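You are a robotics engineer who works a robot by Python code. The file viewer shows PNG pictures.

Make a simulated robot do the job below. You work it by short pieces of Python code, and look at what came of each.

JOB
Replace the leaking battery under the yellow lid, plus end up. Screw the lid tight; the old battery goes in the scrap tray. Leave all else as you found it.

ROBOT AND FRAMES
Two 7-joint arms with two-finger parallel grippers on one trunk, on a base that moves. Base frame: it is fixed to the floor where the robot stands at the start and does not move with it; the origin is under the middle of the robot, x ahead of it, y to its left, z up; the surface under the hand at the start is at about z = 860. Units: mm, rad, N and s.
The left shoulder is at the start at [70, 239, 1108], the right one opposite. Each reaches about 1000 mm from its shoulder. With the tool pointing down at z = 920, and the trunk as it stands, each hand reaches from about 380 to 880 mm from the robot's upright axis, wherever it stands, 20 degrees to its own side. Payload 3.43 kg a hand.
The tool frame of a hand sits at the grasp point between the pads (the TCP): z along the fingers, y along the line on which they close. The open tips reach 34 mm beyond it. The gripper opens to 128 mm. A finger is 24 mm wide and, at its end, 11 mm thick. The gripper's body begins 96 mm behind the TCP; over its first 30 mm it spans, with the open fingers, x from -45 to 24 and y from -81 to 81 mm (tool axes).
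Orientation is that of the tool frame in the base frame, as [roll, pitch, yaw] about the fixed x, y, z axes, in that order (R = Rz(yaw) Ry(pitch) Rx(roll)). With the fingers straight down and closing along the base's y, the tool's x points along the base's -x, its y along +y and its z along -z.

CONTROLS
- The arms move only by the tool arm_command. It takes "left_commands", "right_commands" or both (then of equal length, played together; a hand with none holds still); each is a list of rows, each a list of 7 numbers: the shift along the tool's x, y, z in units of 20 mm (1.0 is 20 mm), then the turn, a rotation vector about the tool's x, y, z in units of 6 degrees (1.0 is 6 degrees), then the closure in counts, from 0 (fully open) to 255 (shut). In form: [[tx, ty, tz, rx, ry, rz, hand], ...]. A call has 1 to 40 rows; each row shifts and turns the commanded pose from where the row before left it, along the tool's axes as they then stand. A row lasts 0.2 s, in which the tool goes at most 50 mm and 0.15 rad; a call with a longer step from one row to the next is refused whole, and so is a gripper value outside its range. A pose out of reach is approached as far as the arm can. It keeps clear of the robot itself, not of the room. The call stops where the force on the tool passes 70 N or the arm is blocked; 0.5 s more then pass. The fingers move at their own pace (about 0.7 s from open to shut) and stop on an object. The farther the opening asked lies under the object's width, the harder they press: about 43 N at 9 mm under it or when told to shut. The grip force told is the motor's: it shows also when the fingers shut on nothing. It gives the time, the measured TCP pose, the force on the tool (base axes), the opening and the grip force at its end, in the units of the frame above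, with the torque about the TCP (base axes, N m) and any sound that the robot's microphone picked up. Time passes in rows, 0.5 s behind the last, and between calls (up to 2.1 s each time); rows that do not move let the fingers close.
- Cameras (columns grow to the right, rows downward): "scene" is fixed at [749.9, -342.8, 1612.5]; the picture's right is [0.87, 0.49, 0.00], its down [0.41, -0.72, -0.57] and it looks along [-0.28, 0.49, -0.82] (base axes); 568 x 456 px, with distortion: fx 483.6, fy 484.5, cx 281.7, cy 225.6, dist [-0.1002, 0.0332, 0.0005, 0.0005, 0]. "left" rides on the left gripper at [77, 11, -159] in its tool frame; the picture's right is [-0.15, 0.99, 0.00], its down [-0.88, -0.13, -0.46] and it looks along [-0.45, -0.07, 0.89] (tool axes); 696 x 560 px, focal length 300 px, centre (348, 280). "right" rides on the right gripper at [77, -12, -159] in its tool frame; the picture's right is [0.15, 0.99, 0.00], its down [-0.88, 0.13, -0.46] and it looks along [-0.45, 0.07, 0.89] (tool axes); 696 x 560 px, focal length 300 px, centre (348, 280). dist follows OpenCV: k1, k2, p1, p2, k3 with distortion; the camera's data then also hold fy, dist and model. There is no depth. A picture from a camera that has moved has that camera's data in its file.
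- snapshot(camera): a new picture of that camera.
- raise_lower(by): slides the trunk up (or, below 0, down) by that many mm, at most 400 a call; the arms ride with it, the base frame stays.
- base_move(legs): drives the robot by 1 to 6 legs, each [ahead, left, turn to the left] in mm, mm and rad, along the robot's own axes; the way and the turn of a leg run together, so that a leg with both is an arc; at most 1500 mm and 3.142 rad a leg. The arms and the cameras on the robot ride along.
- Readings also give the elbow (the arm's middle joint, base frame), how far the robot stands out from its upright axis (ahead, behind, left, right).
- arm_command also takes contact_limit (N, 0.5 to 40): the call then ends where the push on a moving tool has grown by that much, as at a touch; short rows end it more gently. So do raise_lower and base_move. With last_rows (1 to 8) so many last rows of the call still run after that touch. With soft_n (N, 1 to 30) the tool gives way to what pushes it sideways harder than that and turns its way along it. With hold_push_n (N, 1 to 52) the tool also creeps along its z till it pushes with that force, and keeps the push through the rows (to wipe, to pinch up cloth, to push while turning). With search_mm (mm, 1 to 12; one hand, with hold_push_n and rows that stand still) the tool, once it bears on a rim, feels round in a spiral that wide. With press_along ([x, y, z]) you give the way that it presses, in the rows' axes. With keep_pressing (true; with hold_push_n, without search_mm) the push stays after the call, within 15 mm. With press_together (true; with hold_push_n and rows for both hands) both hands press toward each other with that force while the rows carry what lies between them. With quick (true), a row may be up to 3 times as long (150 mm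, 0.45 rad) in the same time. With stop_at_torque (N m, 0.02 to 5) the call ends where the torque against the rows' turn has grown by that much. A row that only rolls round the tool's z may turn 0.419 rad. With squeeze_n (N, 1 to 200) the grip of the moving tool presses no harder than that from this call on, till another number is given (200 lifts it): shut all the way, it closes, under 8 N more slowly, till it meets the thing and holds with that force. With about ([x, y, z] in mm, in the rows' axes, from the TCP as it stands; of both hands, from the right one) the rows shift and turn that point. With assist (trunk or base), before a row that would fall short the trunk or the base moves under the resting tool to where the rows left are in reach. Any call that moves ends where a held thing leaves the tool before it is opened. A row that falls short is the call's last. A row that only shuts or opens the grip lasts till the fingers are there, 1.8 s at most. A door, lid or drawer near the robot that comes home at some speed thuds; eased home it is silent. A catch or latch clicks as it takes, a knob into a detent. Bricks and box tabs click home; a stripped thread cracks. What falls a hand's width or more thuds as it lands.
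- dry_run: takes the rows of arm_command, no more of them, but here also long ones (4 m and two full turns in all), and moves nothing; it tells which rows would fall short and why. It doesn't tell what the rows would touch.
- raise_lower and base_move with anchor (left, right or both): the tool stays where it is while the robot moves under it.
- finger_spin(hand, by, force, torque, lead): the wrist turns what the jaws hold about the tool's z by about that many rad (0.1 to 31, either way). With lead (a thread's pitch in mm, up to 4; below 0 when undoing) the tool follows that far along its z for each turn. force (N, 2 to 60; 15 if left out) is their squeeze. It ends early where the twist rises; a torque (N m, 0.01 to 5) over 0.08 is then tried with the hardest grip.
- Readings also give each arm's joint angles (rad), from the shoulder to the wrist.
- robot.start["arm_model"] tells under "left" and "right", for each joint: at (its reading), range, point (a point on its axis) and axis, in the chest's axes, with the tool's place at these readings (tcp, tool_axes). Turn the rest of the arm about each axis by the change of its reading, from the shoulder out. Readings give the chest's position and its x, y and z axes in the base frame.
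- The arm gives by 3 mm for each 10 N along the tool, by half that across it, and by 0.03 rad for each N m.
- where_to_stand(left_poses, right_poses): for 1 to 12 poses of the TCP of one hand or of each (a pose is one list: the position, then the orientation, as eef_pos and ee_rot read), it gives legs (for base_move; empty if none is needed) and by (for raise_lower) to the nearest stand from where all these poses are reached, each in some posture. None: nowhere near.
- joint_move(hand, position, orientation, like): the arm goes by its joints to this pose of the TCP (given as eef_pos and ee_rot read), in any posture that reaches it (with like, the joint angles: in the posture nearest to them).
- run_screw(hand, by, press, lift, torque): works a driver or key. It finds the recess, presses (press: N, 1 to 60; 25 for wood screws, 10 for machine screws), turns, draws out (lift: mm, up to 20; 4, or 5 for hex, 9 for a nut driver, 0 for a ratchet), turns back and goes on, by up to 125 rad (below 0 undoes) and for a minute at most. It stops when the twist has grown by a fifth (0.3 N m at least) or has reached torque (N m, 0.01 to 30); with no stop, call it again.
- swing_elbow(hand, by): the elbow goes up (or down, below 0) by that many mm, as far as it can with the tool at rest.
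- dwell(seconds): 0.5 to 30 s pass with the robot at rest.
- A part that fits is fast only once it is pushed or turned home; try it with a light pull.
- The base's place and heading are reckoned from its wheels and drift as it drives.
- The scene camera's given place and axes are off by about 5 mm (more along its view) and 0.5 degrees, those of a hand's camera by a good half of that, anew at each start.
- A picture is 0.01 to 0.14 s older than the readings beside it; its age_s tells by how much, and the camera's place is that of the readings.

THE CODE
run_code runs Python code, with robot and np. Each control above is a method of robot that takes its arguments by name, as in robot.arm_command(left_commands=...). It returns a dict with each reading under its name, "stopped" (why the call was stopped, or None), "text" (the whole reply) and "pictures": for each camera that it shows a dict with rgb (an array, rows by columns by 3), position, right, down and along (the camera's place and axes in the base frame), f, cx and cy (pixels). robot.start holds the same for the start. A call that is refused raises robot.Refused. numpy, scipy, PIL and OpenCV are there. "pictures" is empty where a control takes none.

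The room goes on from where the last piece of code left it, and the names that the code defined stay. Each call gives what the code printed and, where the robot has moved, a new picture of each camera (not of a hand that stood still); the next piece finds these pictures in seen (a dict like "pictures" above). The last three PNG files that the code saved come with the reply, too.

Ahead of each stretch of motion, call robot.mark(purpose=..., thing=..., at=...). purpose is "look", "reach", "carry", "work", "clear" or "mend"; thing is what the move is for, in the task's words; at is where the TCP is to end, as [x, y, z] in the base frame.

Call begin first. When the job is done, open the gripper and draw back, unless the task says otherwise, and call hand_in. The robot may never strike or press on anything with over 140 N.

Request:
begin()

```text
The code runs in /workdir/runs/start0.
time: 0.0
left_eef_pos: [471.2, 314.7, 1083.4]
left_ee_rot: [-3.141, -0.003, 3.141]
left_wrist_force: [0.2, 0.5, -0.2]
left_ft_torque: [0.01, 0.0, 0.02]
left_gripper_width: 128.1
left_grip_force: 0.1
left_joint angles: [1.747, 0.983, -1.15, 2.061, 1.95, -2.011, 1.185]
left_elbow: [327.2, 579.2, 1164.8]
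right_eef_pos: [512.8, -94.2, 1074.0]
right_ee_rot: [-3.141, -0.002, -3.141]
right_wrist_force: [0.1, 0.3, -0.1]
right_ft_torque: [-0.02, -0.04, 0.02]
right_gripper_width: 128.2
right_grip_force: 0.1
right_joint angles: [1.723, 0.461, -1.187, 1.895, -1.283, 1.946, -1.625]
right_elbow: [459.0, -402.3, 1181.3]
trunk travel left (down, up): [-588.0, 352.0]
robot x, y, heading: [0.7, -0.0, -0.004]
stands out: [568.0, 299.0, 661.0, 478.0]
chest position: [4.6, 0.3, 1107.7]
chest axes: [[1.0, 0.0, -0.004], [0.0, 1.0, -0.0009], [0.004, 0.0009, 1.0]]
at 0 s; pictures: scene, right, left
```

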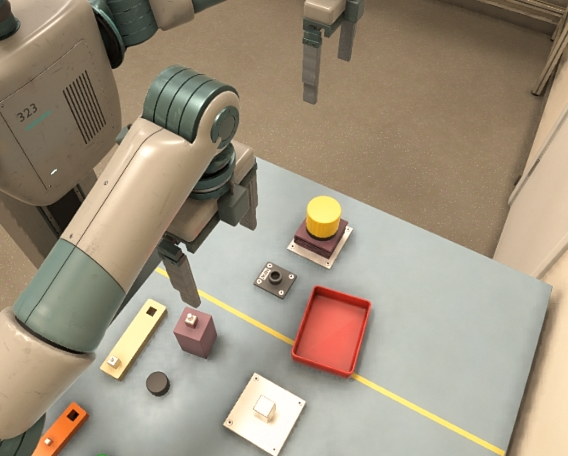

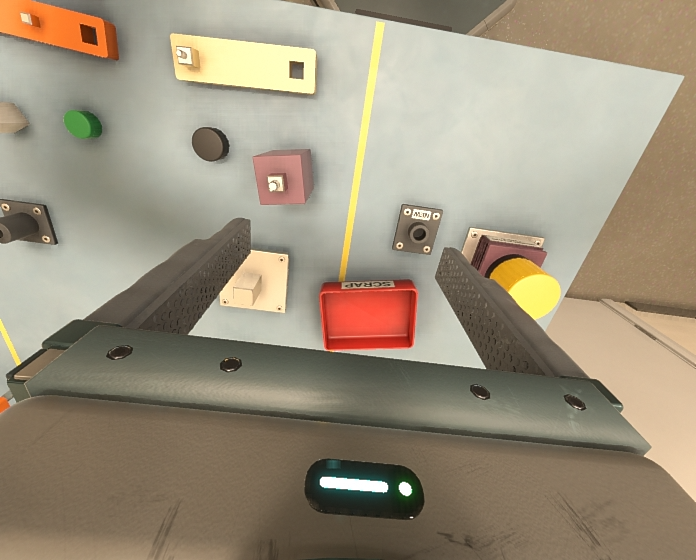

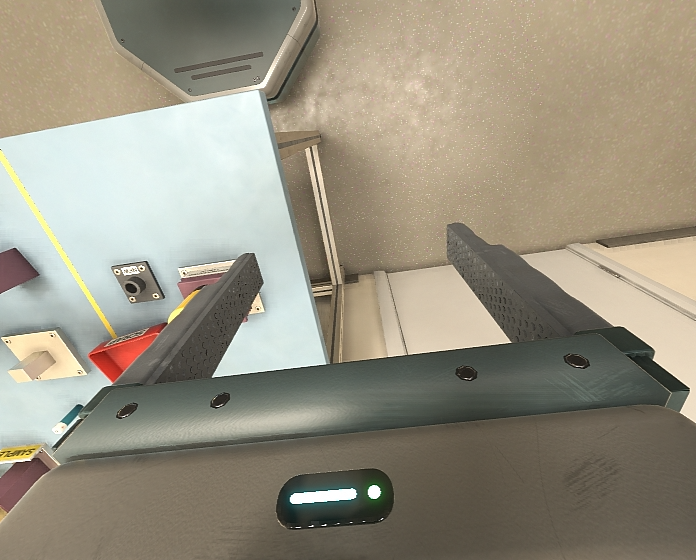

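```python
from PIL import Image
import cv2, json
print(robot.start.keys())
for k,p in robot.start['pictures'].items():
    print(k,{a:b for a,b in p.items() if a!='rgb'})
    im=Image.fromarray(p['rgb']); im.resize((im.width*2,im.height*2),Image.LANCZOS).save(f'{k}.png')
print(robot.start['arm_model'])
print([m for m in dir(robot) if not m.startswith('_')])
```

```text
dict_keys(['stopped', 'text', 'time', 'left_eef_pos', 'left_ee_rot', 'left_wrist_force', 'left_ft_torque', 'left_gripper_width', 'left_grip_force', 'left_joint angles', 'left_elbow', 'right_eef_pos', 'right_ee_rot', 'right_wrist_force', 'right_ft_torque', 'right_gripper_width', 'right_grip_force', 'right_joint angles', 'right_elbow', 'trunk travel left (down, up)', 'robot x, y, heading', 'stands out', 'chest position', 'chest axes', 'pictures', 'arm_model'])
scene {'position': array([ 749.9, -342.8, 1612.5]), 'right': array([0.8702, 0.4927, 0.    ]), 'down': array([ 0.4053, -0.7159, -0.5685]), 'along': array([-0.2801,  0.4947, -0.8227]), 'f': 483.6, 'cx': 281.7, 'cy': 225.6, 'fy': 484.5, 'dist': array([-0.1002,  0.0332,  0.0005,  0.0005,  0.    ]), 'model': 'radial', 'age_s': 0.037}
right {'position': array([ 437.5, -104.2, 1231.3]), 'right': array([-0.1457,  0.9893, -0.0014]), 'down': array([0.8803, 0.1303, 0.4562]), 'along': array([ 0.4515,  0.0652, -0.8899]), 'f': 299.5, 'cx': 348.0, 'cy': 280.0, 'age_s': 0.022}
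left {'position': array([ 394.6,  326.2, 1242.9]), 'right': array([1.463e-01, 9.893e-01, 5.000e-04]), 'down': array([ 0.881 , -0.1305,  0.4546]), 'along': array([ 0.4498, -0.0661, -0.8907]), 'f': 299.5, 'cx': 348.0, 'cy': 280.0, 'age_s': 0.023}
{'left': {'at': [1.74725, 0.9821, -1.15052, 2.06036, 1.95023, -2.00992, 1.18525], 'range': [[-1.15192, 2.96706], [-0.40143, 2.56563], [-2.56563, 2.56563], [0.03491, 2.51327], [-2.86234, 2.86234], [-2.00713, 2.00713], [-3.00197, 3.00197]], 'point': [[65.6, 162.3, 0.8], [65.6, 238.4, 0.8], [135.8, 345.3, 13.7], [321.6, 578.1, 61.4], [384.1, 503.9, 118.5], [461.4, 311.9, 216.2], [461.8, 312.0, 161.2]], 'axis': [[0.0, -1.0, -0.0009], [-0.1795, -0.0009, 0.9838], [-0.5463, -0.8316, -0.1004], [0.4976, -0.2258, -0.8375], [-0.3377, 0.8389, -0.4268], [-0.9264, -0.3764, -0.0068], [-0.007, -0.0009, 1.0]], 'slides': [False, False, False, False, False, False, False], 'tcp': [463.0, 312.1, -19.8], 'tool_axes': [[-1.0, -0.0003, -0.007], [-0.0003, 1.0, 0.0009], [0.007, 0.0009, -1.0]]}, 'right': {'at': [1.72229, 0.46024, -1.18613, 1.8956, -1.28352, 1.94674, -1.62508], 'range': [[-1.15192, 2.96706], [-0.40143, 2.56563], [-2.56563, 2.56563], [0.03491, 2.51327], [-2.86234, 2.86234], [-2.00713, 2.00713], [-3.00197, 3.00197]], 'point': [[65.6, -164.3, 0.5], [65.6, -240.4, 0.4], [179.4, -297.5, 18.2], [456.2, -403.7, 73.8], [492.4, -308.8, 122.3], [503.4, -96.3, 206.6], [503.7, -96.2, 151.6]], 'axis': [[0.0, -1.0, -0.0009], [0.1547, 0.0009, -0.988], [0.8851, -0.4443, 0.1382], [-0.3081, -0.3369, 0.8897], [0.048, 0.9285, 0.3683], [-0.9985, 0.0543, -0.0068], [0.0069, 0.0008, -1.0]], 'slides': [False, False, False, False, False, False, False], 'tcp': [505.0, -96.1, -29.4], 'tool_axes': [[-1.0, 0.0001, -0.0069], [0.0, 1.0, 0.0008], [0.0069, 0.0008, -1.0]]}}
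['Refused', 'start']
at 0 s; pictures: scene.png, right.png, left.png
```

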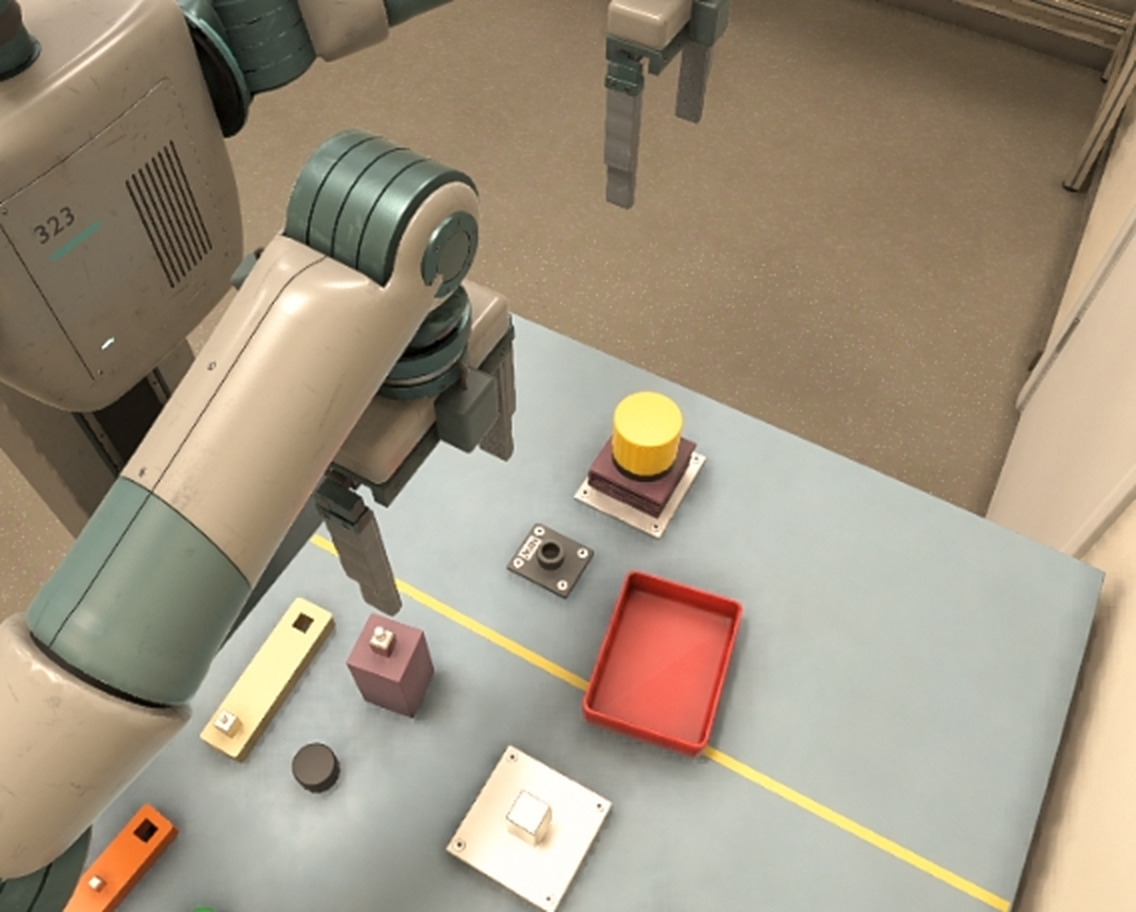

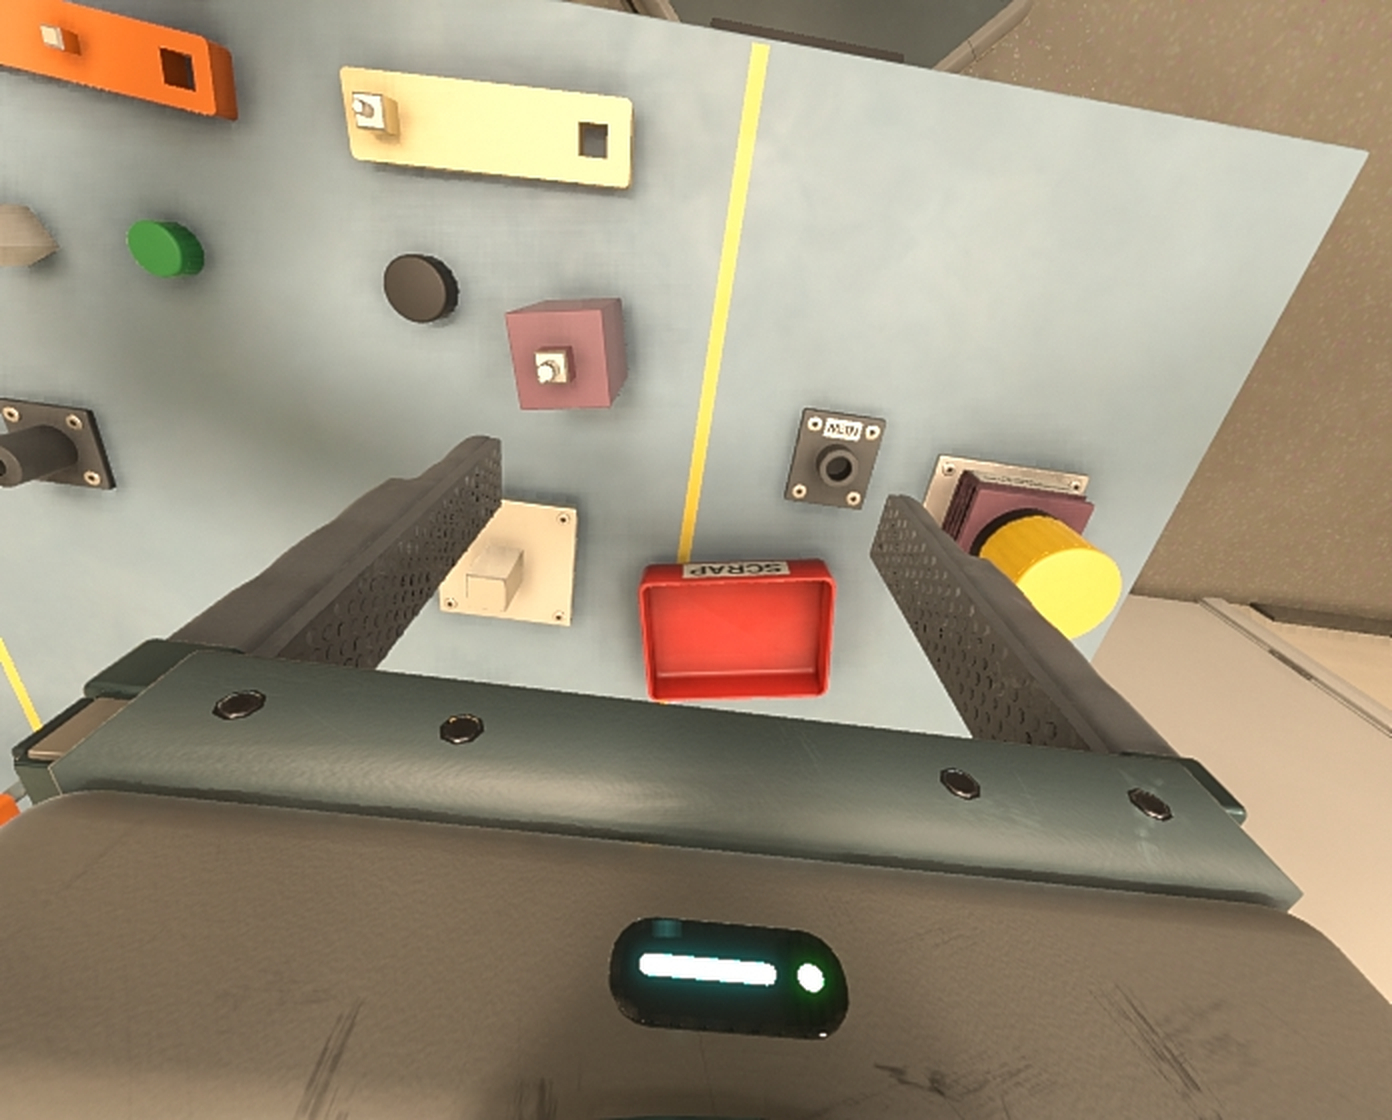

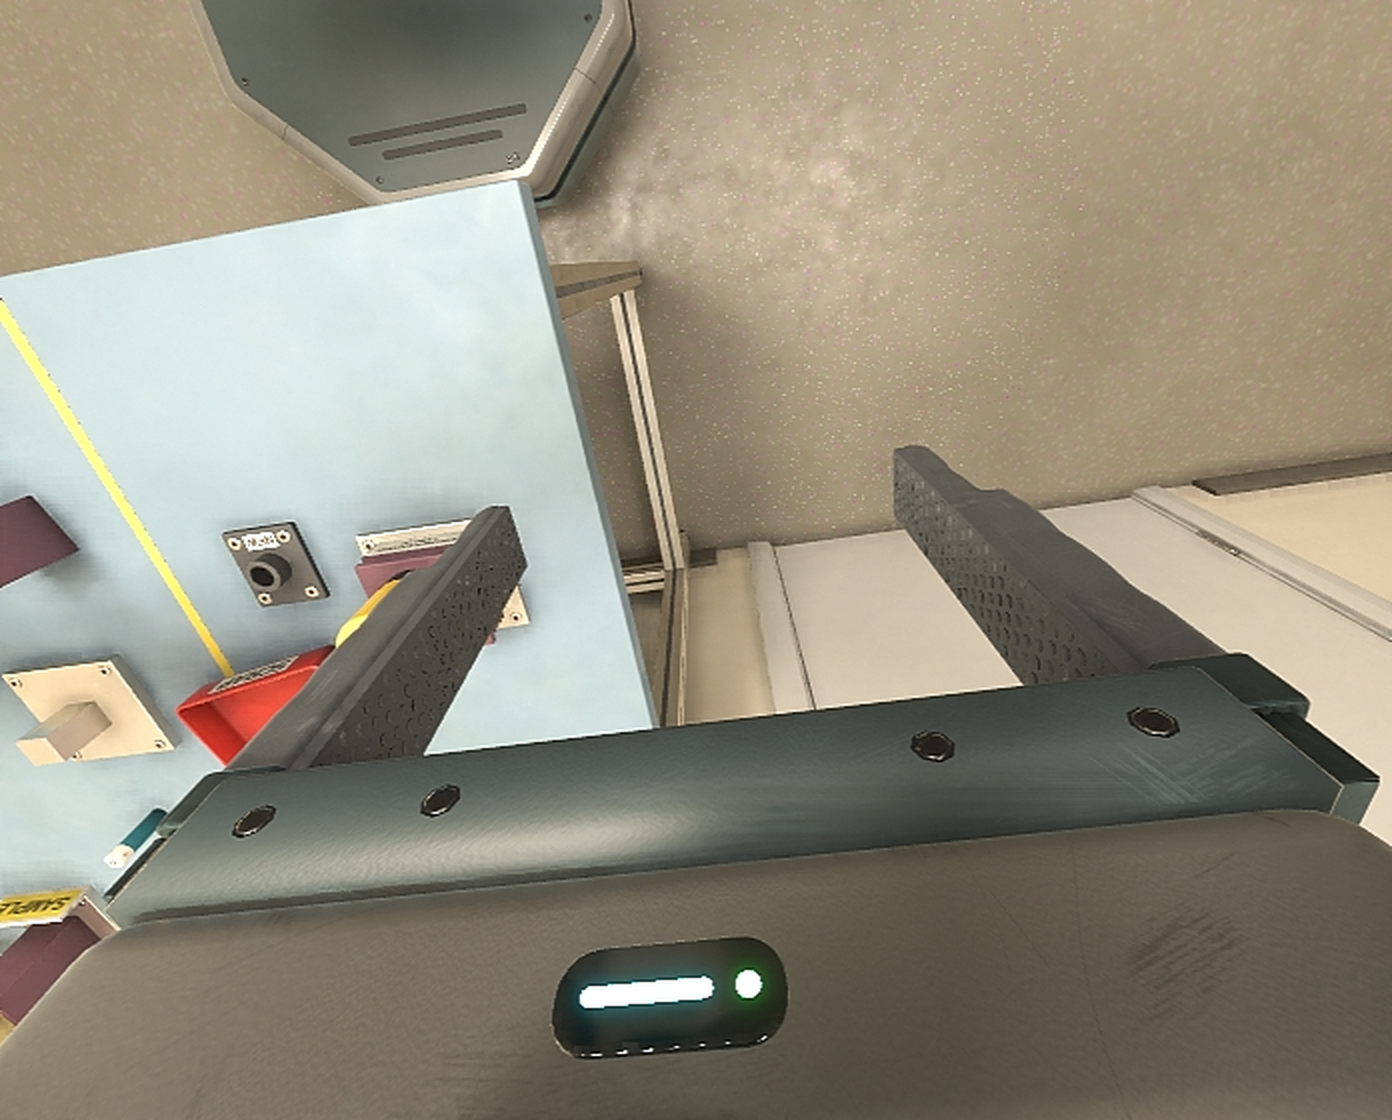

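```python
from scipy.spatial.transform import Rotation as Rot
np.set_printoptions(precision=2,suppress=True)
def ray(p,u,v):
    if 'dist' in p:
        K=np.array([[p['f'],0,p['cx']],[0,p.get('fy',p['f']),p['cy']],[0,0,1]])
        x,y=cv2.undistortPoints(np.array([[[u,v]]],float),K,np.array(p['dist']))[0,0]
    else: x,y=(u-p['cx'])/p['f'],(v-p['cy'])/p['f']
    d=np.array(p['along'])+x*np.array(p['right'])+y*np.array(p['down'])
    return np.array(p['position']),d/np.linalg.norm(d)
def onz(p,u,v,z):
    o,d=ray(p,u,v); return o+d*(z-o[2])/d[2]
def proj(p,X):
    X=np.array(X,float)-p['position']
    x,y,z=X@p['right'],X@p['down'],X@p['along']; x=x/z;y=y/z
    if 'dist' in p:
        k1,k2,p1,p2,k3=p['dist']; r=x*x+y*y; s=1+k1*r+k2*r*r+k3*r**3
        x,y=x*s+2*p1*x*y+p2*(r+2*x*x),y*s+p1*(r+2*y*y)+2*p2*x*y
    return np.stack([p['cx']+p['f']*x,p['cy']+p.get('fy',p['f'])*y],-1)
def tri(*obs):
    A=np.zeros((3,3));b=np.zeros(3);R=[]
    for p,u,v in obs:
        o,d=ray(p,u,v);M=np.eye(3)-np.outer(d,d);A+=M;b+=M@o;R.append((o,M))
    X=np.linalg.solve(A,b);return X,[round(float(np.linalg.norm(M@(X-o))),1) for o,M in R]
def crop(p,box,s,name):
    im=Image.fromarray(p['rgb']).crop(box); im.resize((im.width*s,im.height*s),Image.BICUBIC).save(name)
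S0=robot.start['pictures']; sc,rc,lc=S0['scene'],S0['right'],S0['left']
print('lid top',tri((sc,324,208.5),(rc,532,296)))
print('new',tri((sc,275,275),(rc,419.5,233.5),(lc,131,287.5)))
print('batt',onz(lc,58,429,867),onz(lc,80,408,867))
print('sample',onz(lc,20,453,880))
for uv in [(316,286),(371,301),(350,377),(291,357)]: print('tray',onz(sc,*uv,885))
print('corner',tri((rc,683.5,76),(lc,259,90)))
crop(lc,(0,370,140,540),6,'a.png');crop(rc,(380,190,580,330),6,'b.png');crop(sc,(240,180,380,310),8,'c.png')
```

```text
lid top (array([570.46, 118.94, 950.55]), [2.2, 2.2])
new (array([542.41,   0.99, 879.65]), [1.6, 3.1, 3.3])
batt [ 816.52 -289.32  867.  ] [ 769.72 -217.06  867.  ]
sample [ 855.53 -380.9   880.  ]
tray [613.42  15.62 885.  ]
tray [705.89  35.59 885.  ]
tray [729.7  -96.85 885.  ]
tray [ 636.38 -113.14  885.  ]
corner (array([342.35, 234.79, 855.51]), [2.1, 2.1])
at 0 s; pictures: a.png, b.png, c.png
```

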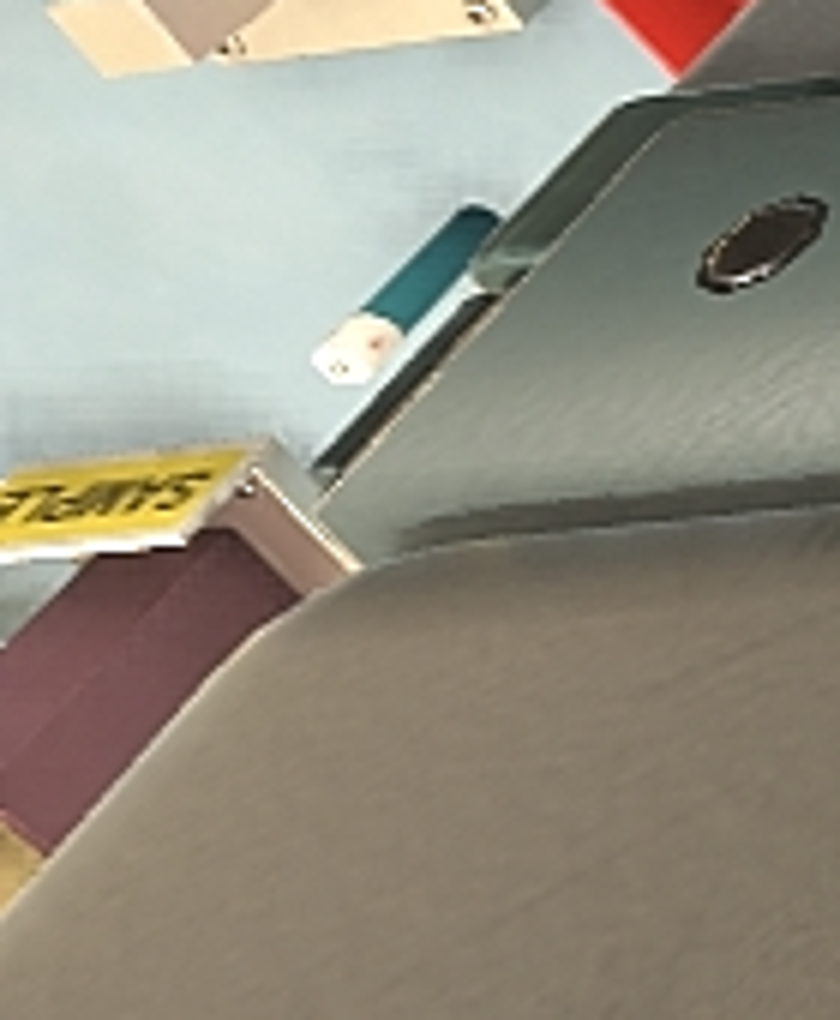

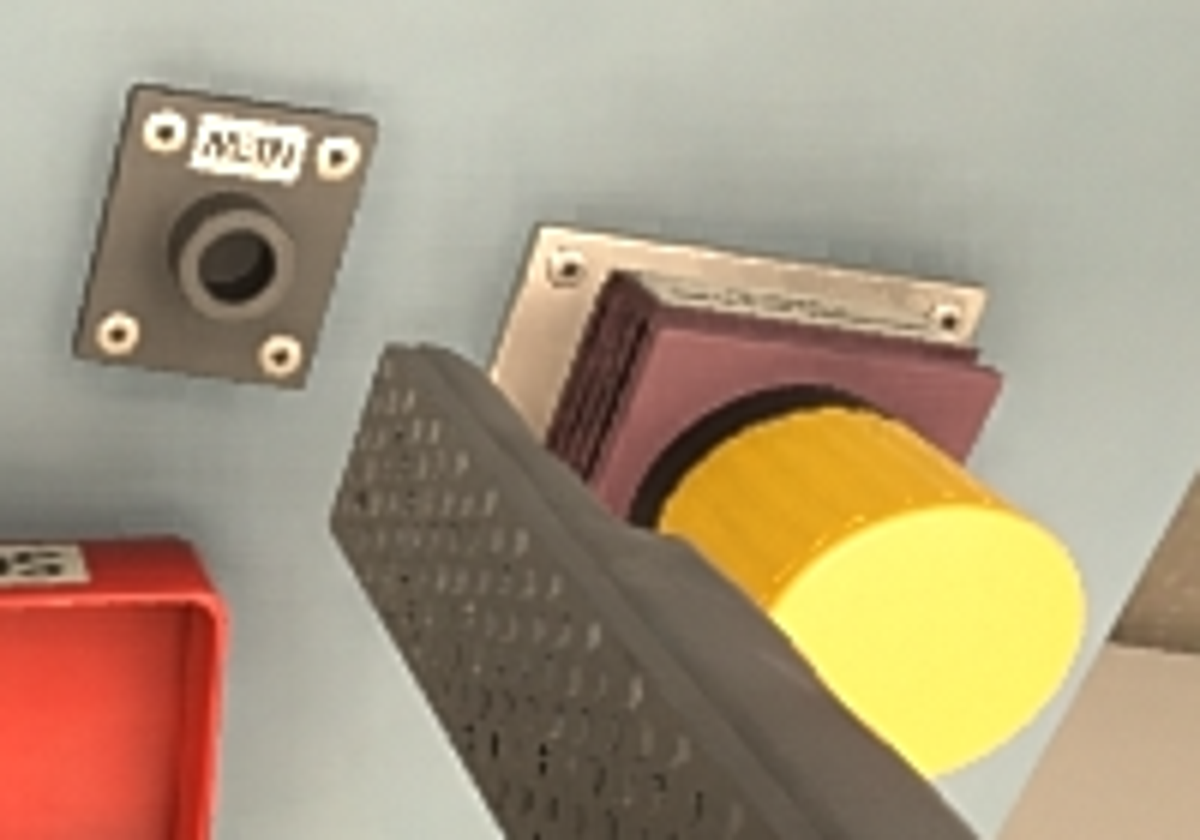

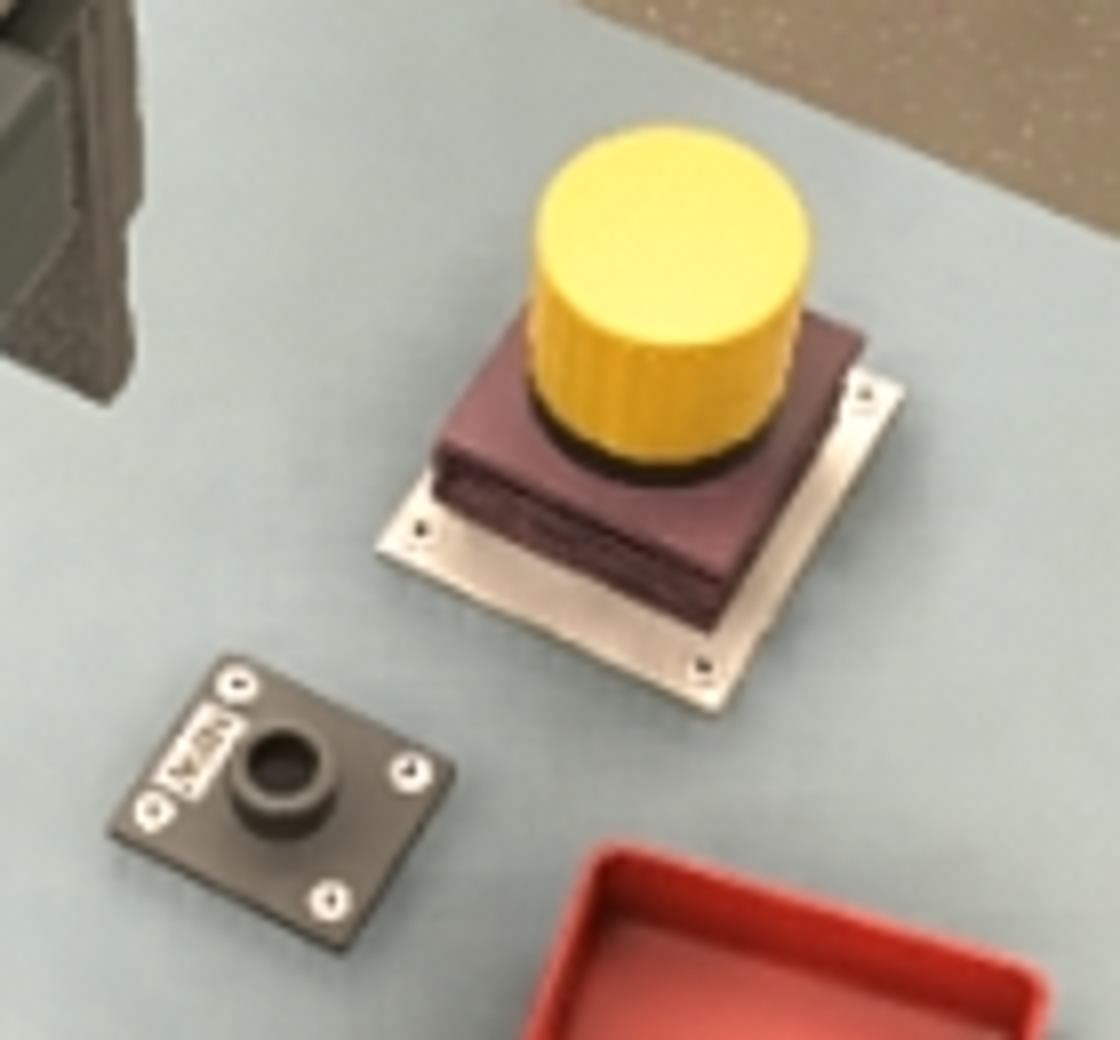

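```python
from scipy.optimize import least_squares
ST=dict(robot.start)
LOG=[]
def upd(r):
    for k,v in r.items():
        if k!='pictures': ST[k]=v
    LOG.append(r); return r
def pose(h): return np.array(ST[h+'_eef_pos'],float),Rot.from_euler('xyz',ST[h+'_ee_rot'])
def Rd(yaw): return Rot.from_euler('z',yaw)*Rot.from_matrix(np.diag([-1.,1,-1]))
def yawof(R):
    y=R.apply([0,1,0]); return np.arctan2(-y[0],y[1])
def cnt(w): return float(np.clip(255*(1-w/128),0,255))
def rows_from(P0,R0,poses):
    rows=[]
    for P,R,g in poses:
        d=R0.inv().apply(np.array(P)-P0)/20; w=(R0.inv()*R).as_rotvec()/np.radians(6)
        rows.append([*map(float,d),*map(float,w),float(g)]); P0,R0=np.array(P,float),R
    return rows
def ease(n,a=0.25):
    t=np.linspace(0,1,2001); v=np.minimum(1,np.minimum(t,1-t)/a); s=np.cumsum(v); s=(s-s[0])/(s[-1]-s[0])
    return np.interp(np.arange(1,n+1)/n,t,s)
def show(h,r=None):
    r=r or ST; P,R=pose(h)
    print('t',r.get('time'),'stopped',r.get('stopped'),'pos',P,'yaw %.3f'%yawof(R),'z-axis',np.round(R.apply([0,0,1]),4).tolist(),'F',r[h+'_wrist_force'],'T',r[h+'_ft_torque'],'w',r[h+'_gripper_width'],'gf',r[h+'_grip_force'],'q',r[h+'_joint angles'])
def circ(c,r,n=90):
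    a=np.linspace(0,2*np.pi,n); return np.array(c)+r*np.stack([np.cos(a),np.sin(a),0*a],1)
def overlay(p,box,s,name,curves):
    im=Image.fromarray(p['rgb']).crop(box); a=np.array(im.resize((im.width*s,im.height*s),Image.BICUBIC))
    for C in curves:
        uv=(proj(p,C)+0.5-np.array(box[:2]))*s-0.5
        for q in np.atleast_2d(uv): cv2.circle(a,(int(round(q[0])),int(round(q[1]))),1,(0,0,255),-1)
    Image.fromarray(a).save(name)
cs=[circ([570.5,119,950.5],29),circ([570.5,119,903],29)]
overlay(sc,(280,180,370,280),8,'a.png',cs);overlay(rc,(450,210,580,330),7,'b.png',cs)
print(proj(sc,[772,-222,860]),proj(sc,[772,-222,910]))
P0,R0=pose('left'); P1=np.array([570,119,1015.])
ps=[(P0+(P1-P0)*s,Rd(-3.9*s),cnt(128-38*s)) for s in ease(34,0.15)]
r=robot.dry_run(left_commands=rows_from(P0,R0,ps)); print(r)
```

```text
[336.96 471.6 ] [340.6  466.56]
{'stopped': None, 'text': 'every row is in reach', 'every row is in reach': '', 'pictures': {}}
at 0 s; pictures: scene, a.png, b.png
```

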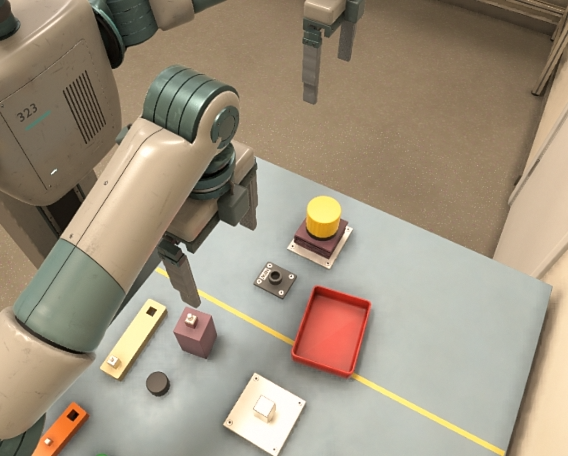

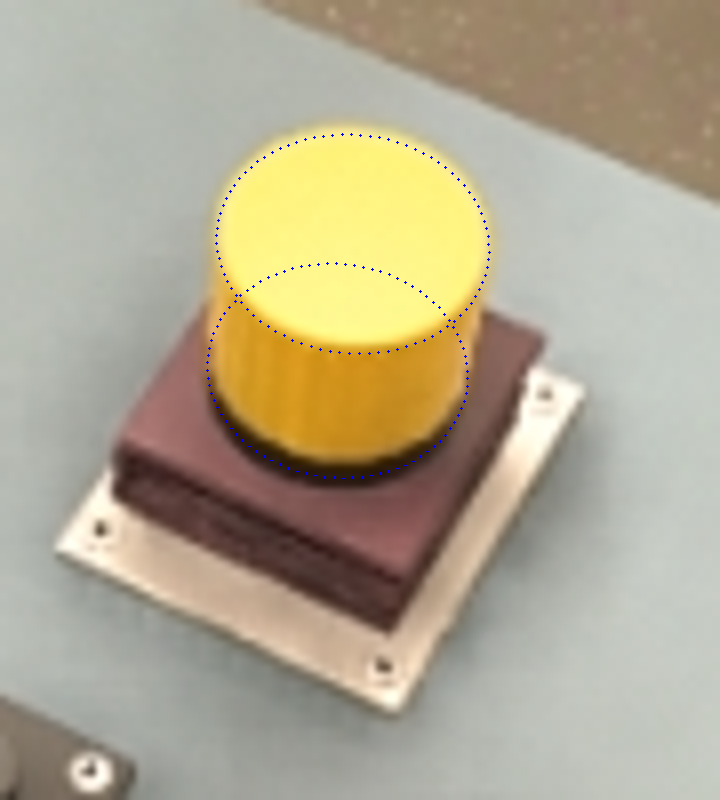

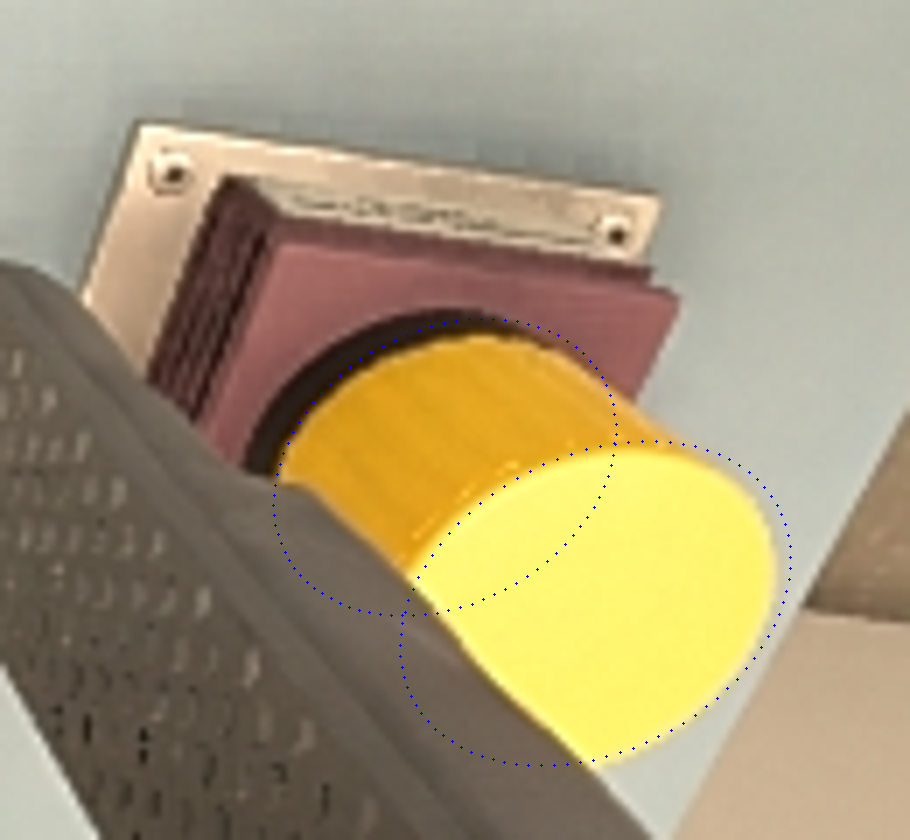

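```python
robot.mark(purpose="reach",thing="yellow lid",at=[570,119,950])
P0,R0=pose('left'); P1=np.array([570,119,1008.])
ps=[(P0+(P1-P0)*np.array([s,s,s**1.5]),Rd(-3.8*s),cnt(128-40*s)) for s in ease(32,0.15)]
r=upd(robot.arm_command(left_commands=rows_from(P0,R0,ps))); print(r['text']); show('left'); print(r['pictures'].keys())
```

```text
time: 7.8
left_eef_pos: [569.7, 117.1, 1009.5]
left_ee_rot: [-3.14, -0.002, -0.654]
left_wrist_force: [-0.1, 0.1, 0.4]
left_ft_torque: [0.01, -0.01, -0.04]
left_gripper_width: 90.1
left_grip_force: 0.2
left_joint angles: [1.752, 0.529, -1.436, 1.815, 1.773, -1.749, -2.482]
left_elbow: [448.4, 427.5, 1181.3]
right_eef_pos: [513.8, -95.7, 1073.8]
right_ee_rot: [-3.141, -0.002, -3.141]
right_wrist_force: [0.0, 0.5, 0.6]
right_ft_torque: [-0.02, -0.02, 0.0]
right_gripper_width: 128.2
right_grip_force: 0.0
right_joint angles: [1.724, 0.459, -1.185, 1.895, -1.281, 1.948, -1.623]
right_elbow: [461.6, -400.8, 1180.1]
left joints allow a turn about the tool's z of: [0.524, -5.934]
trunk travel left (down, up): [-588.0, 352.0]
robot x, y, heading: [0.7, -0.0, -0.004]
stands out: [646.0, 299.0, 498.0, 479.0]
chest position: [5.3, 0.1, 1107.2]
chest axes: [[1.0, 0.0, -0.0045], [0.0, 1.0, -0.0001], [0.0045, 0.0001, 1.0]]
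t 7.8 stopped None pos [ 569.7  117.1 1009.5] yaw 2.488 z-axis [0.0026, 0.0, -1.0] F [-0.1, 0.1, 0.4] T [0.01, -0.01, -0.04] w 90.1 gf 0.2 q [1.752, 0.529, -1.436, 1.815, 1.773, -1.749, -2.482]
dict_keys([])
at 8 s; pictures: scene, left
```

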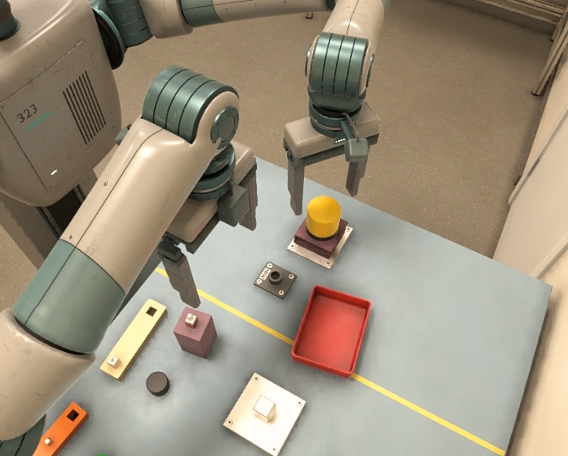

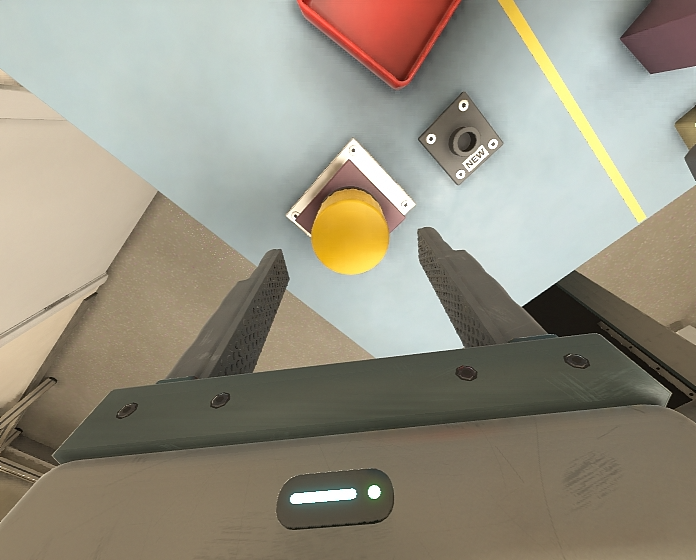

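```python
L1=seen['left']; L1pose=pose('left'); L0pose=(np.array(robot.start['left_eef_pos']),Rot.from_euler('xyz',robot.start['left_ee_rot']))
R0pose=(np.array(robot.start['right_eef_pos']),Rot.from_euler('xyz',robot.start['right_ee_rot']))
def fingers(P,R,w):
    out=[]
    for s in(-1,1):
        pts=[[x,s*w/2,34] for x in np.linspace(-12,12,25)]+[[x,s*w/2,z] for x in(-12,12) for z in np.linspace(-40,34,60)]+[[12,s*(w/2+y),34] for y in np.linspace(0,11,12)]
        out.append(P+R.apply(pts))
    return out
overlay(L1,(230,120,490,330),5,'a.png',[circ([570.5,119,950.5],28.5)]+fingers(*L1pose,90.1))
crop(L1,(405,80,515,195),8,'b.png')
crop(lc,(100,240,280,330),7,'c.png')
for p,(P,R) in((L1,L1pose),(lc,L0pose),(rc,R0pose)):
    print(R.inv().apply(p['position']-P),[np.round(R.inv().apply(p[k]),4).tolist() for k in('right','down','along')])
```

```text
[  77.5    11.02 -158.06] [[-0.148, 0.989, -0.0007], [-0.8801, -0.1321, -0.4561], [-0.4511, -0.0669, 0.8899]]
[  77.08   11.36 -159.28] [[-0.1457, 0.9894, -0.0015], [-0.8797, -0.1302, -0.4572], [-0.4525, -0.0653, 0.8894]]
[  75.62  -10.05 -157.14] [[0.1451, 0.9894, 0.0011], [-0.8795, 0.1295, -0.458], [-0.4533, 0.0655, 0.889]]
at 8 s; pictures: a.png, b.png, c.png
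```

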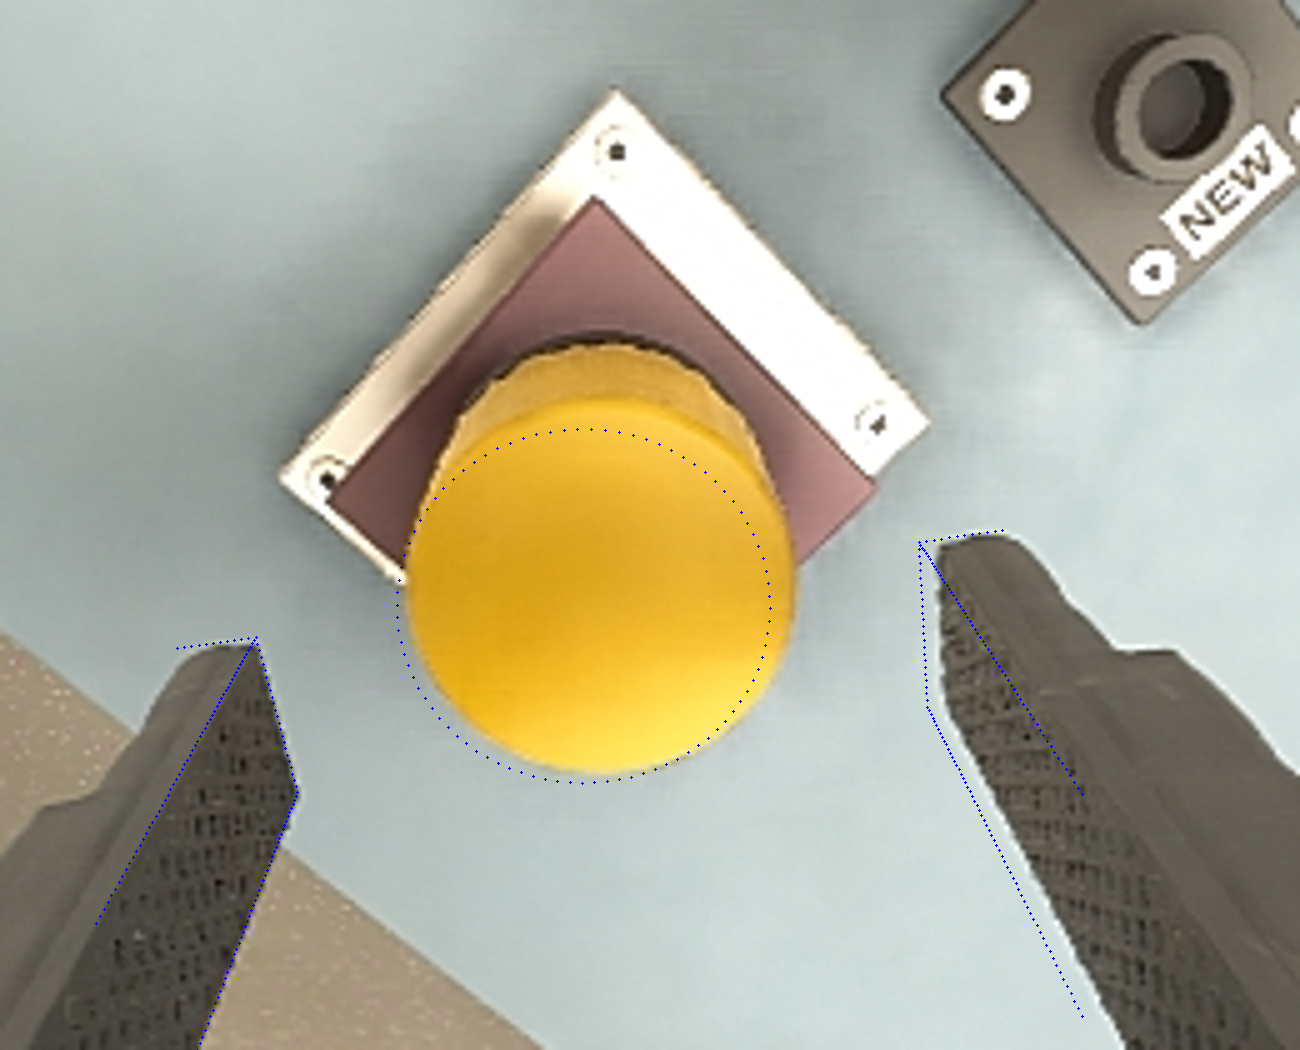

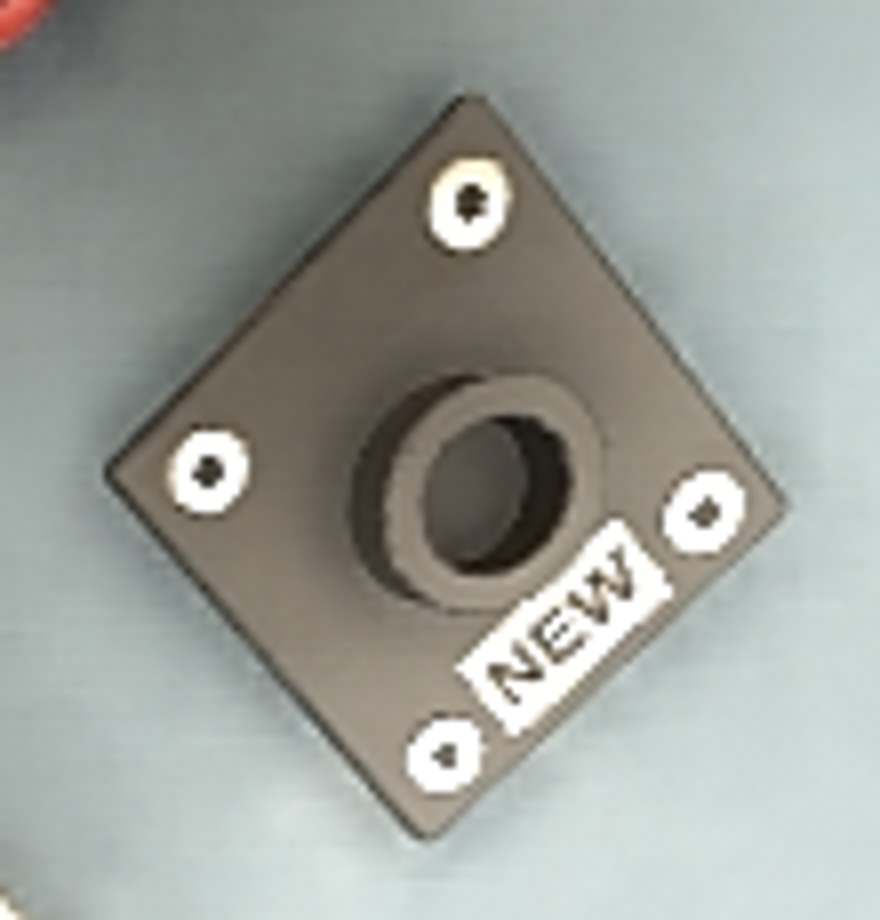

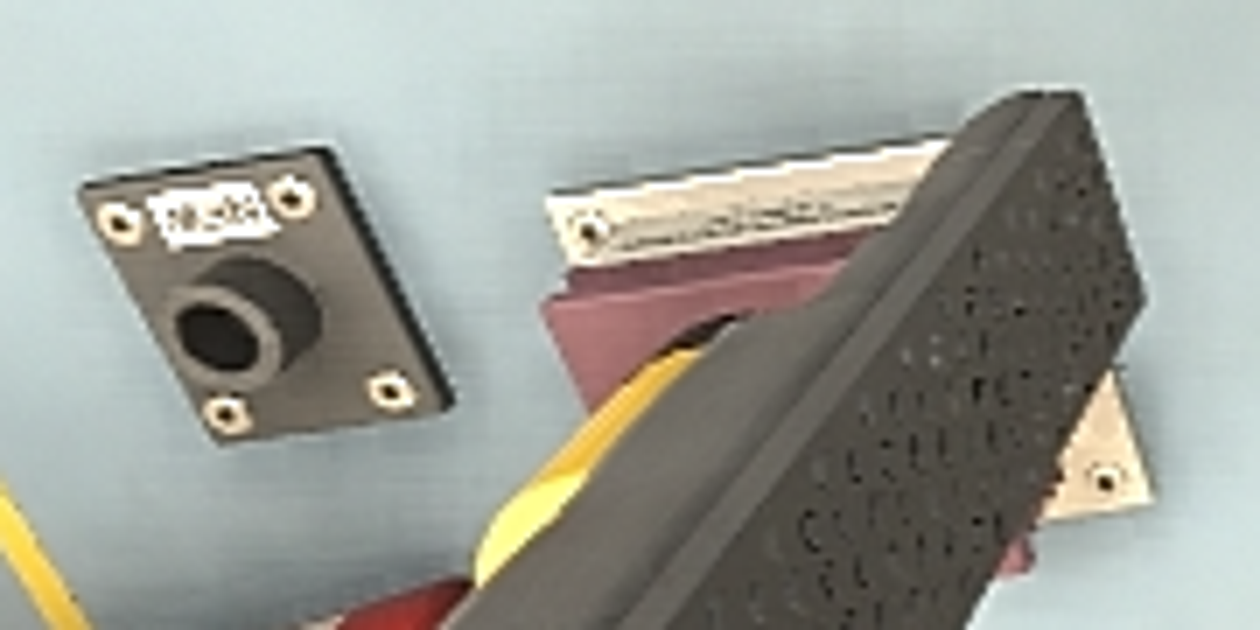

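```python
VIEWS={'s':(sc,'scene'),'r0':(rc,'right'),'l0':(lc,'left'),'l1':(L1,'left')}
OBS=[]
def add(view,x0,y0,s,**pts):
    for k,(X,Y) in pts.items(): OBS.append((view,k,x0+X/s-0.5,y0+Y/s-0.5))
add('s',240,180,8,A=(237,684),B=(152,812),C=(330,902),D=(411,772),E=(421,528),G=(704,666),H=(864,394),I=(436,440),K=(727,573),M=(866,335),N=(283,766))
add('r0',380,190,6,B=(165,132),A=(338,157),C=(118,333),D=(281,356),E=(568,268),F=(948,320),I=(657,328),N=(238,263))
add('l0',100,240,7,B=(120,222),A=(291,199),C=(227,414),D=(390,391),E=(590,231),H=(1106,482),I=(543,303),N=(218,337))
add('l1',405,80,8,A=(445,756),B=(704,513),C=(471,203),D=(208,471),N=(498,495))
add('l1',230,120,5,E=(878,425),G=(617,152),H=(328,480),I=(877,487),K=(596,198),M=(330,498))
def corr(p,c):
    M=np.stack([p['right'],p['down'],p['along']],1); U,_,Vt=np.linalg.svd(M); M=U@Vt
    q=dict(p); q['position']=p['position']+M@c[:3]; M=M@Rot.from_rotvec(c[3:]).as_matrix()
    q['right'],q['down'],q['along']=M.T; return q
def bundle():
    names=sorted({o[1] for o in OBS if sum(b[1]==o[1] for b in OBS)>1}); cams=['scene','left','right']; vs=list(VIEWS)
    X0=np.array([tri(*[(VIEWS[v][0],a,b) for v,k,a,b in OBS if k==n])[0] for n in names])
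    def un(x):
        C={c:x[6*i:6*i+6]*[1,1,1,1e-3,1e-3,1e-3] for i,c in enumerate(cams)}
        V={v:x[18+6*i:24+6*i]*[1,1,1,1e-3,1e-3,1e-3] for i,v in enumerate(vs)}
        return C,V,dict(zip(names,x[18+6*len(vs):].reshape(-1,3)))
    def f(x):
        C,V,X=un(x); Q={v:corr(corr(VIEWS[v][0],C[VIEWS[v][1]]),V[v]) for v in vs}
        r=[(proj(Q[v],X[k])-[a,b])/0.3 for v,k,a,b in OBS if k in X]
        r+=[C['scene']/[4,4,7,.007,.007,.007]]+[C[c]/[2,2,2.5,.004,.004,.004] for c in cams[1:]]+[V[v]/[.3,.3,.3,.0008,.0008,.0008] for v in vs]
        return np.concatenate(r)
    s=least_squares(f,np.r_[np.zeros(18+6*len(vs)),X0.ravel()],loss='soft_l1',f_scale=2)
    C,V,X=un(s.x); Q={v:corr(corr(VIEWS[v][0],C[VIEWS[v][1]]),V[v]) for v in vs}
    sd=np.sqrt(np.diag(np.linalg.inv(s.jac.T@s.jac)))
    print('cost',s.cost,len(s.fun)-len(s.x)); 
    for i,c in enumerate(cams): print(c,s.x[6*i:6*i+6],sd[6*i:6*i+6])
    print('sd pt',sd[-3:])
    return C,Q,X
CAL,Q,X=bundle()
for k in X: print(k,X[k])
print('plate centre',(X['E']+X['H'])/2,'housing',(X['I']+X['M'])/2)
c=(X['I']+X['M'])/2
cs=[circ([c[0],c[1],952],29),circ([c[0],c[1],908],29)]
overlay(Q['s'],(280,180,370,280),8,'a.png',cs);overlay(Q['r0'],(450,210,580,330),7,'b.png',cs);overlay(Q['l1'],(230,120,490,330),5,'c.png',cs+fingers(*L1pose,90.1))
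```

```text
cost 7.744823690014825 41
scene [-0.05  0.41 -0.47 -3.49  1.04 -1.74] [3.19 3.36 4.27 4.08 3.7  4.07]
left [-1.05 -0.98  1.1  -0.19 -3.58  3.2 ] [1.09 1.42 1.78 2.98 2.4  3.01]
right [-0.28  1.98 -0.46 -3.09  0.85 -0.67] [1.59 1.64 1.86 3.73 3.4  3.29]
sd pt [0.79 1.2  2.64]
A [521.52  17.36 867.35]
B [521.54 -18.97 866.83]
C [565.73 -18.81 867.14]
D [565.68  17.34 867.25]
E [537.37  72.52 867.15]
G [609.57  72.63 867.49]
H [609.3  156.76 867.06]
I [538.17  78.82 897.91]
K [608.82  79.05 897.44]
M [608.86 148.28 901.2 ]
N [543.46  -1.   879.2 ]
plate centre [573.33 114.64 867.11] housing [573.51 113.55 899.56]
at 8 s; pictures: a.png, b.png, c.png
```

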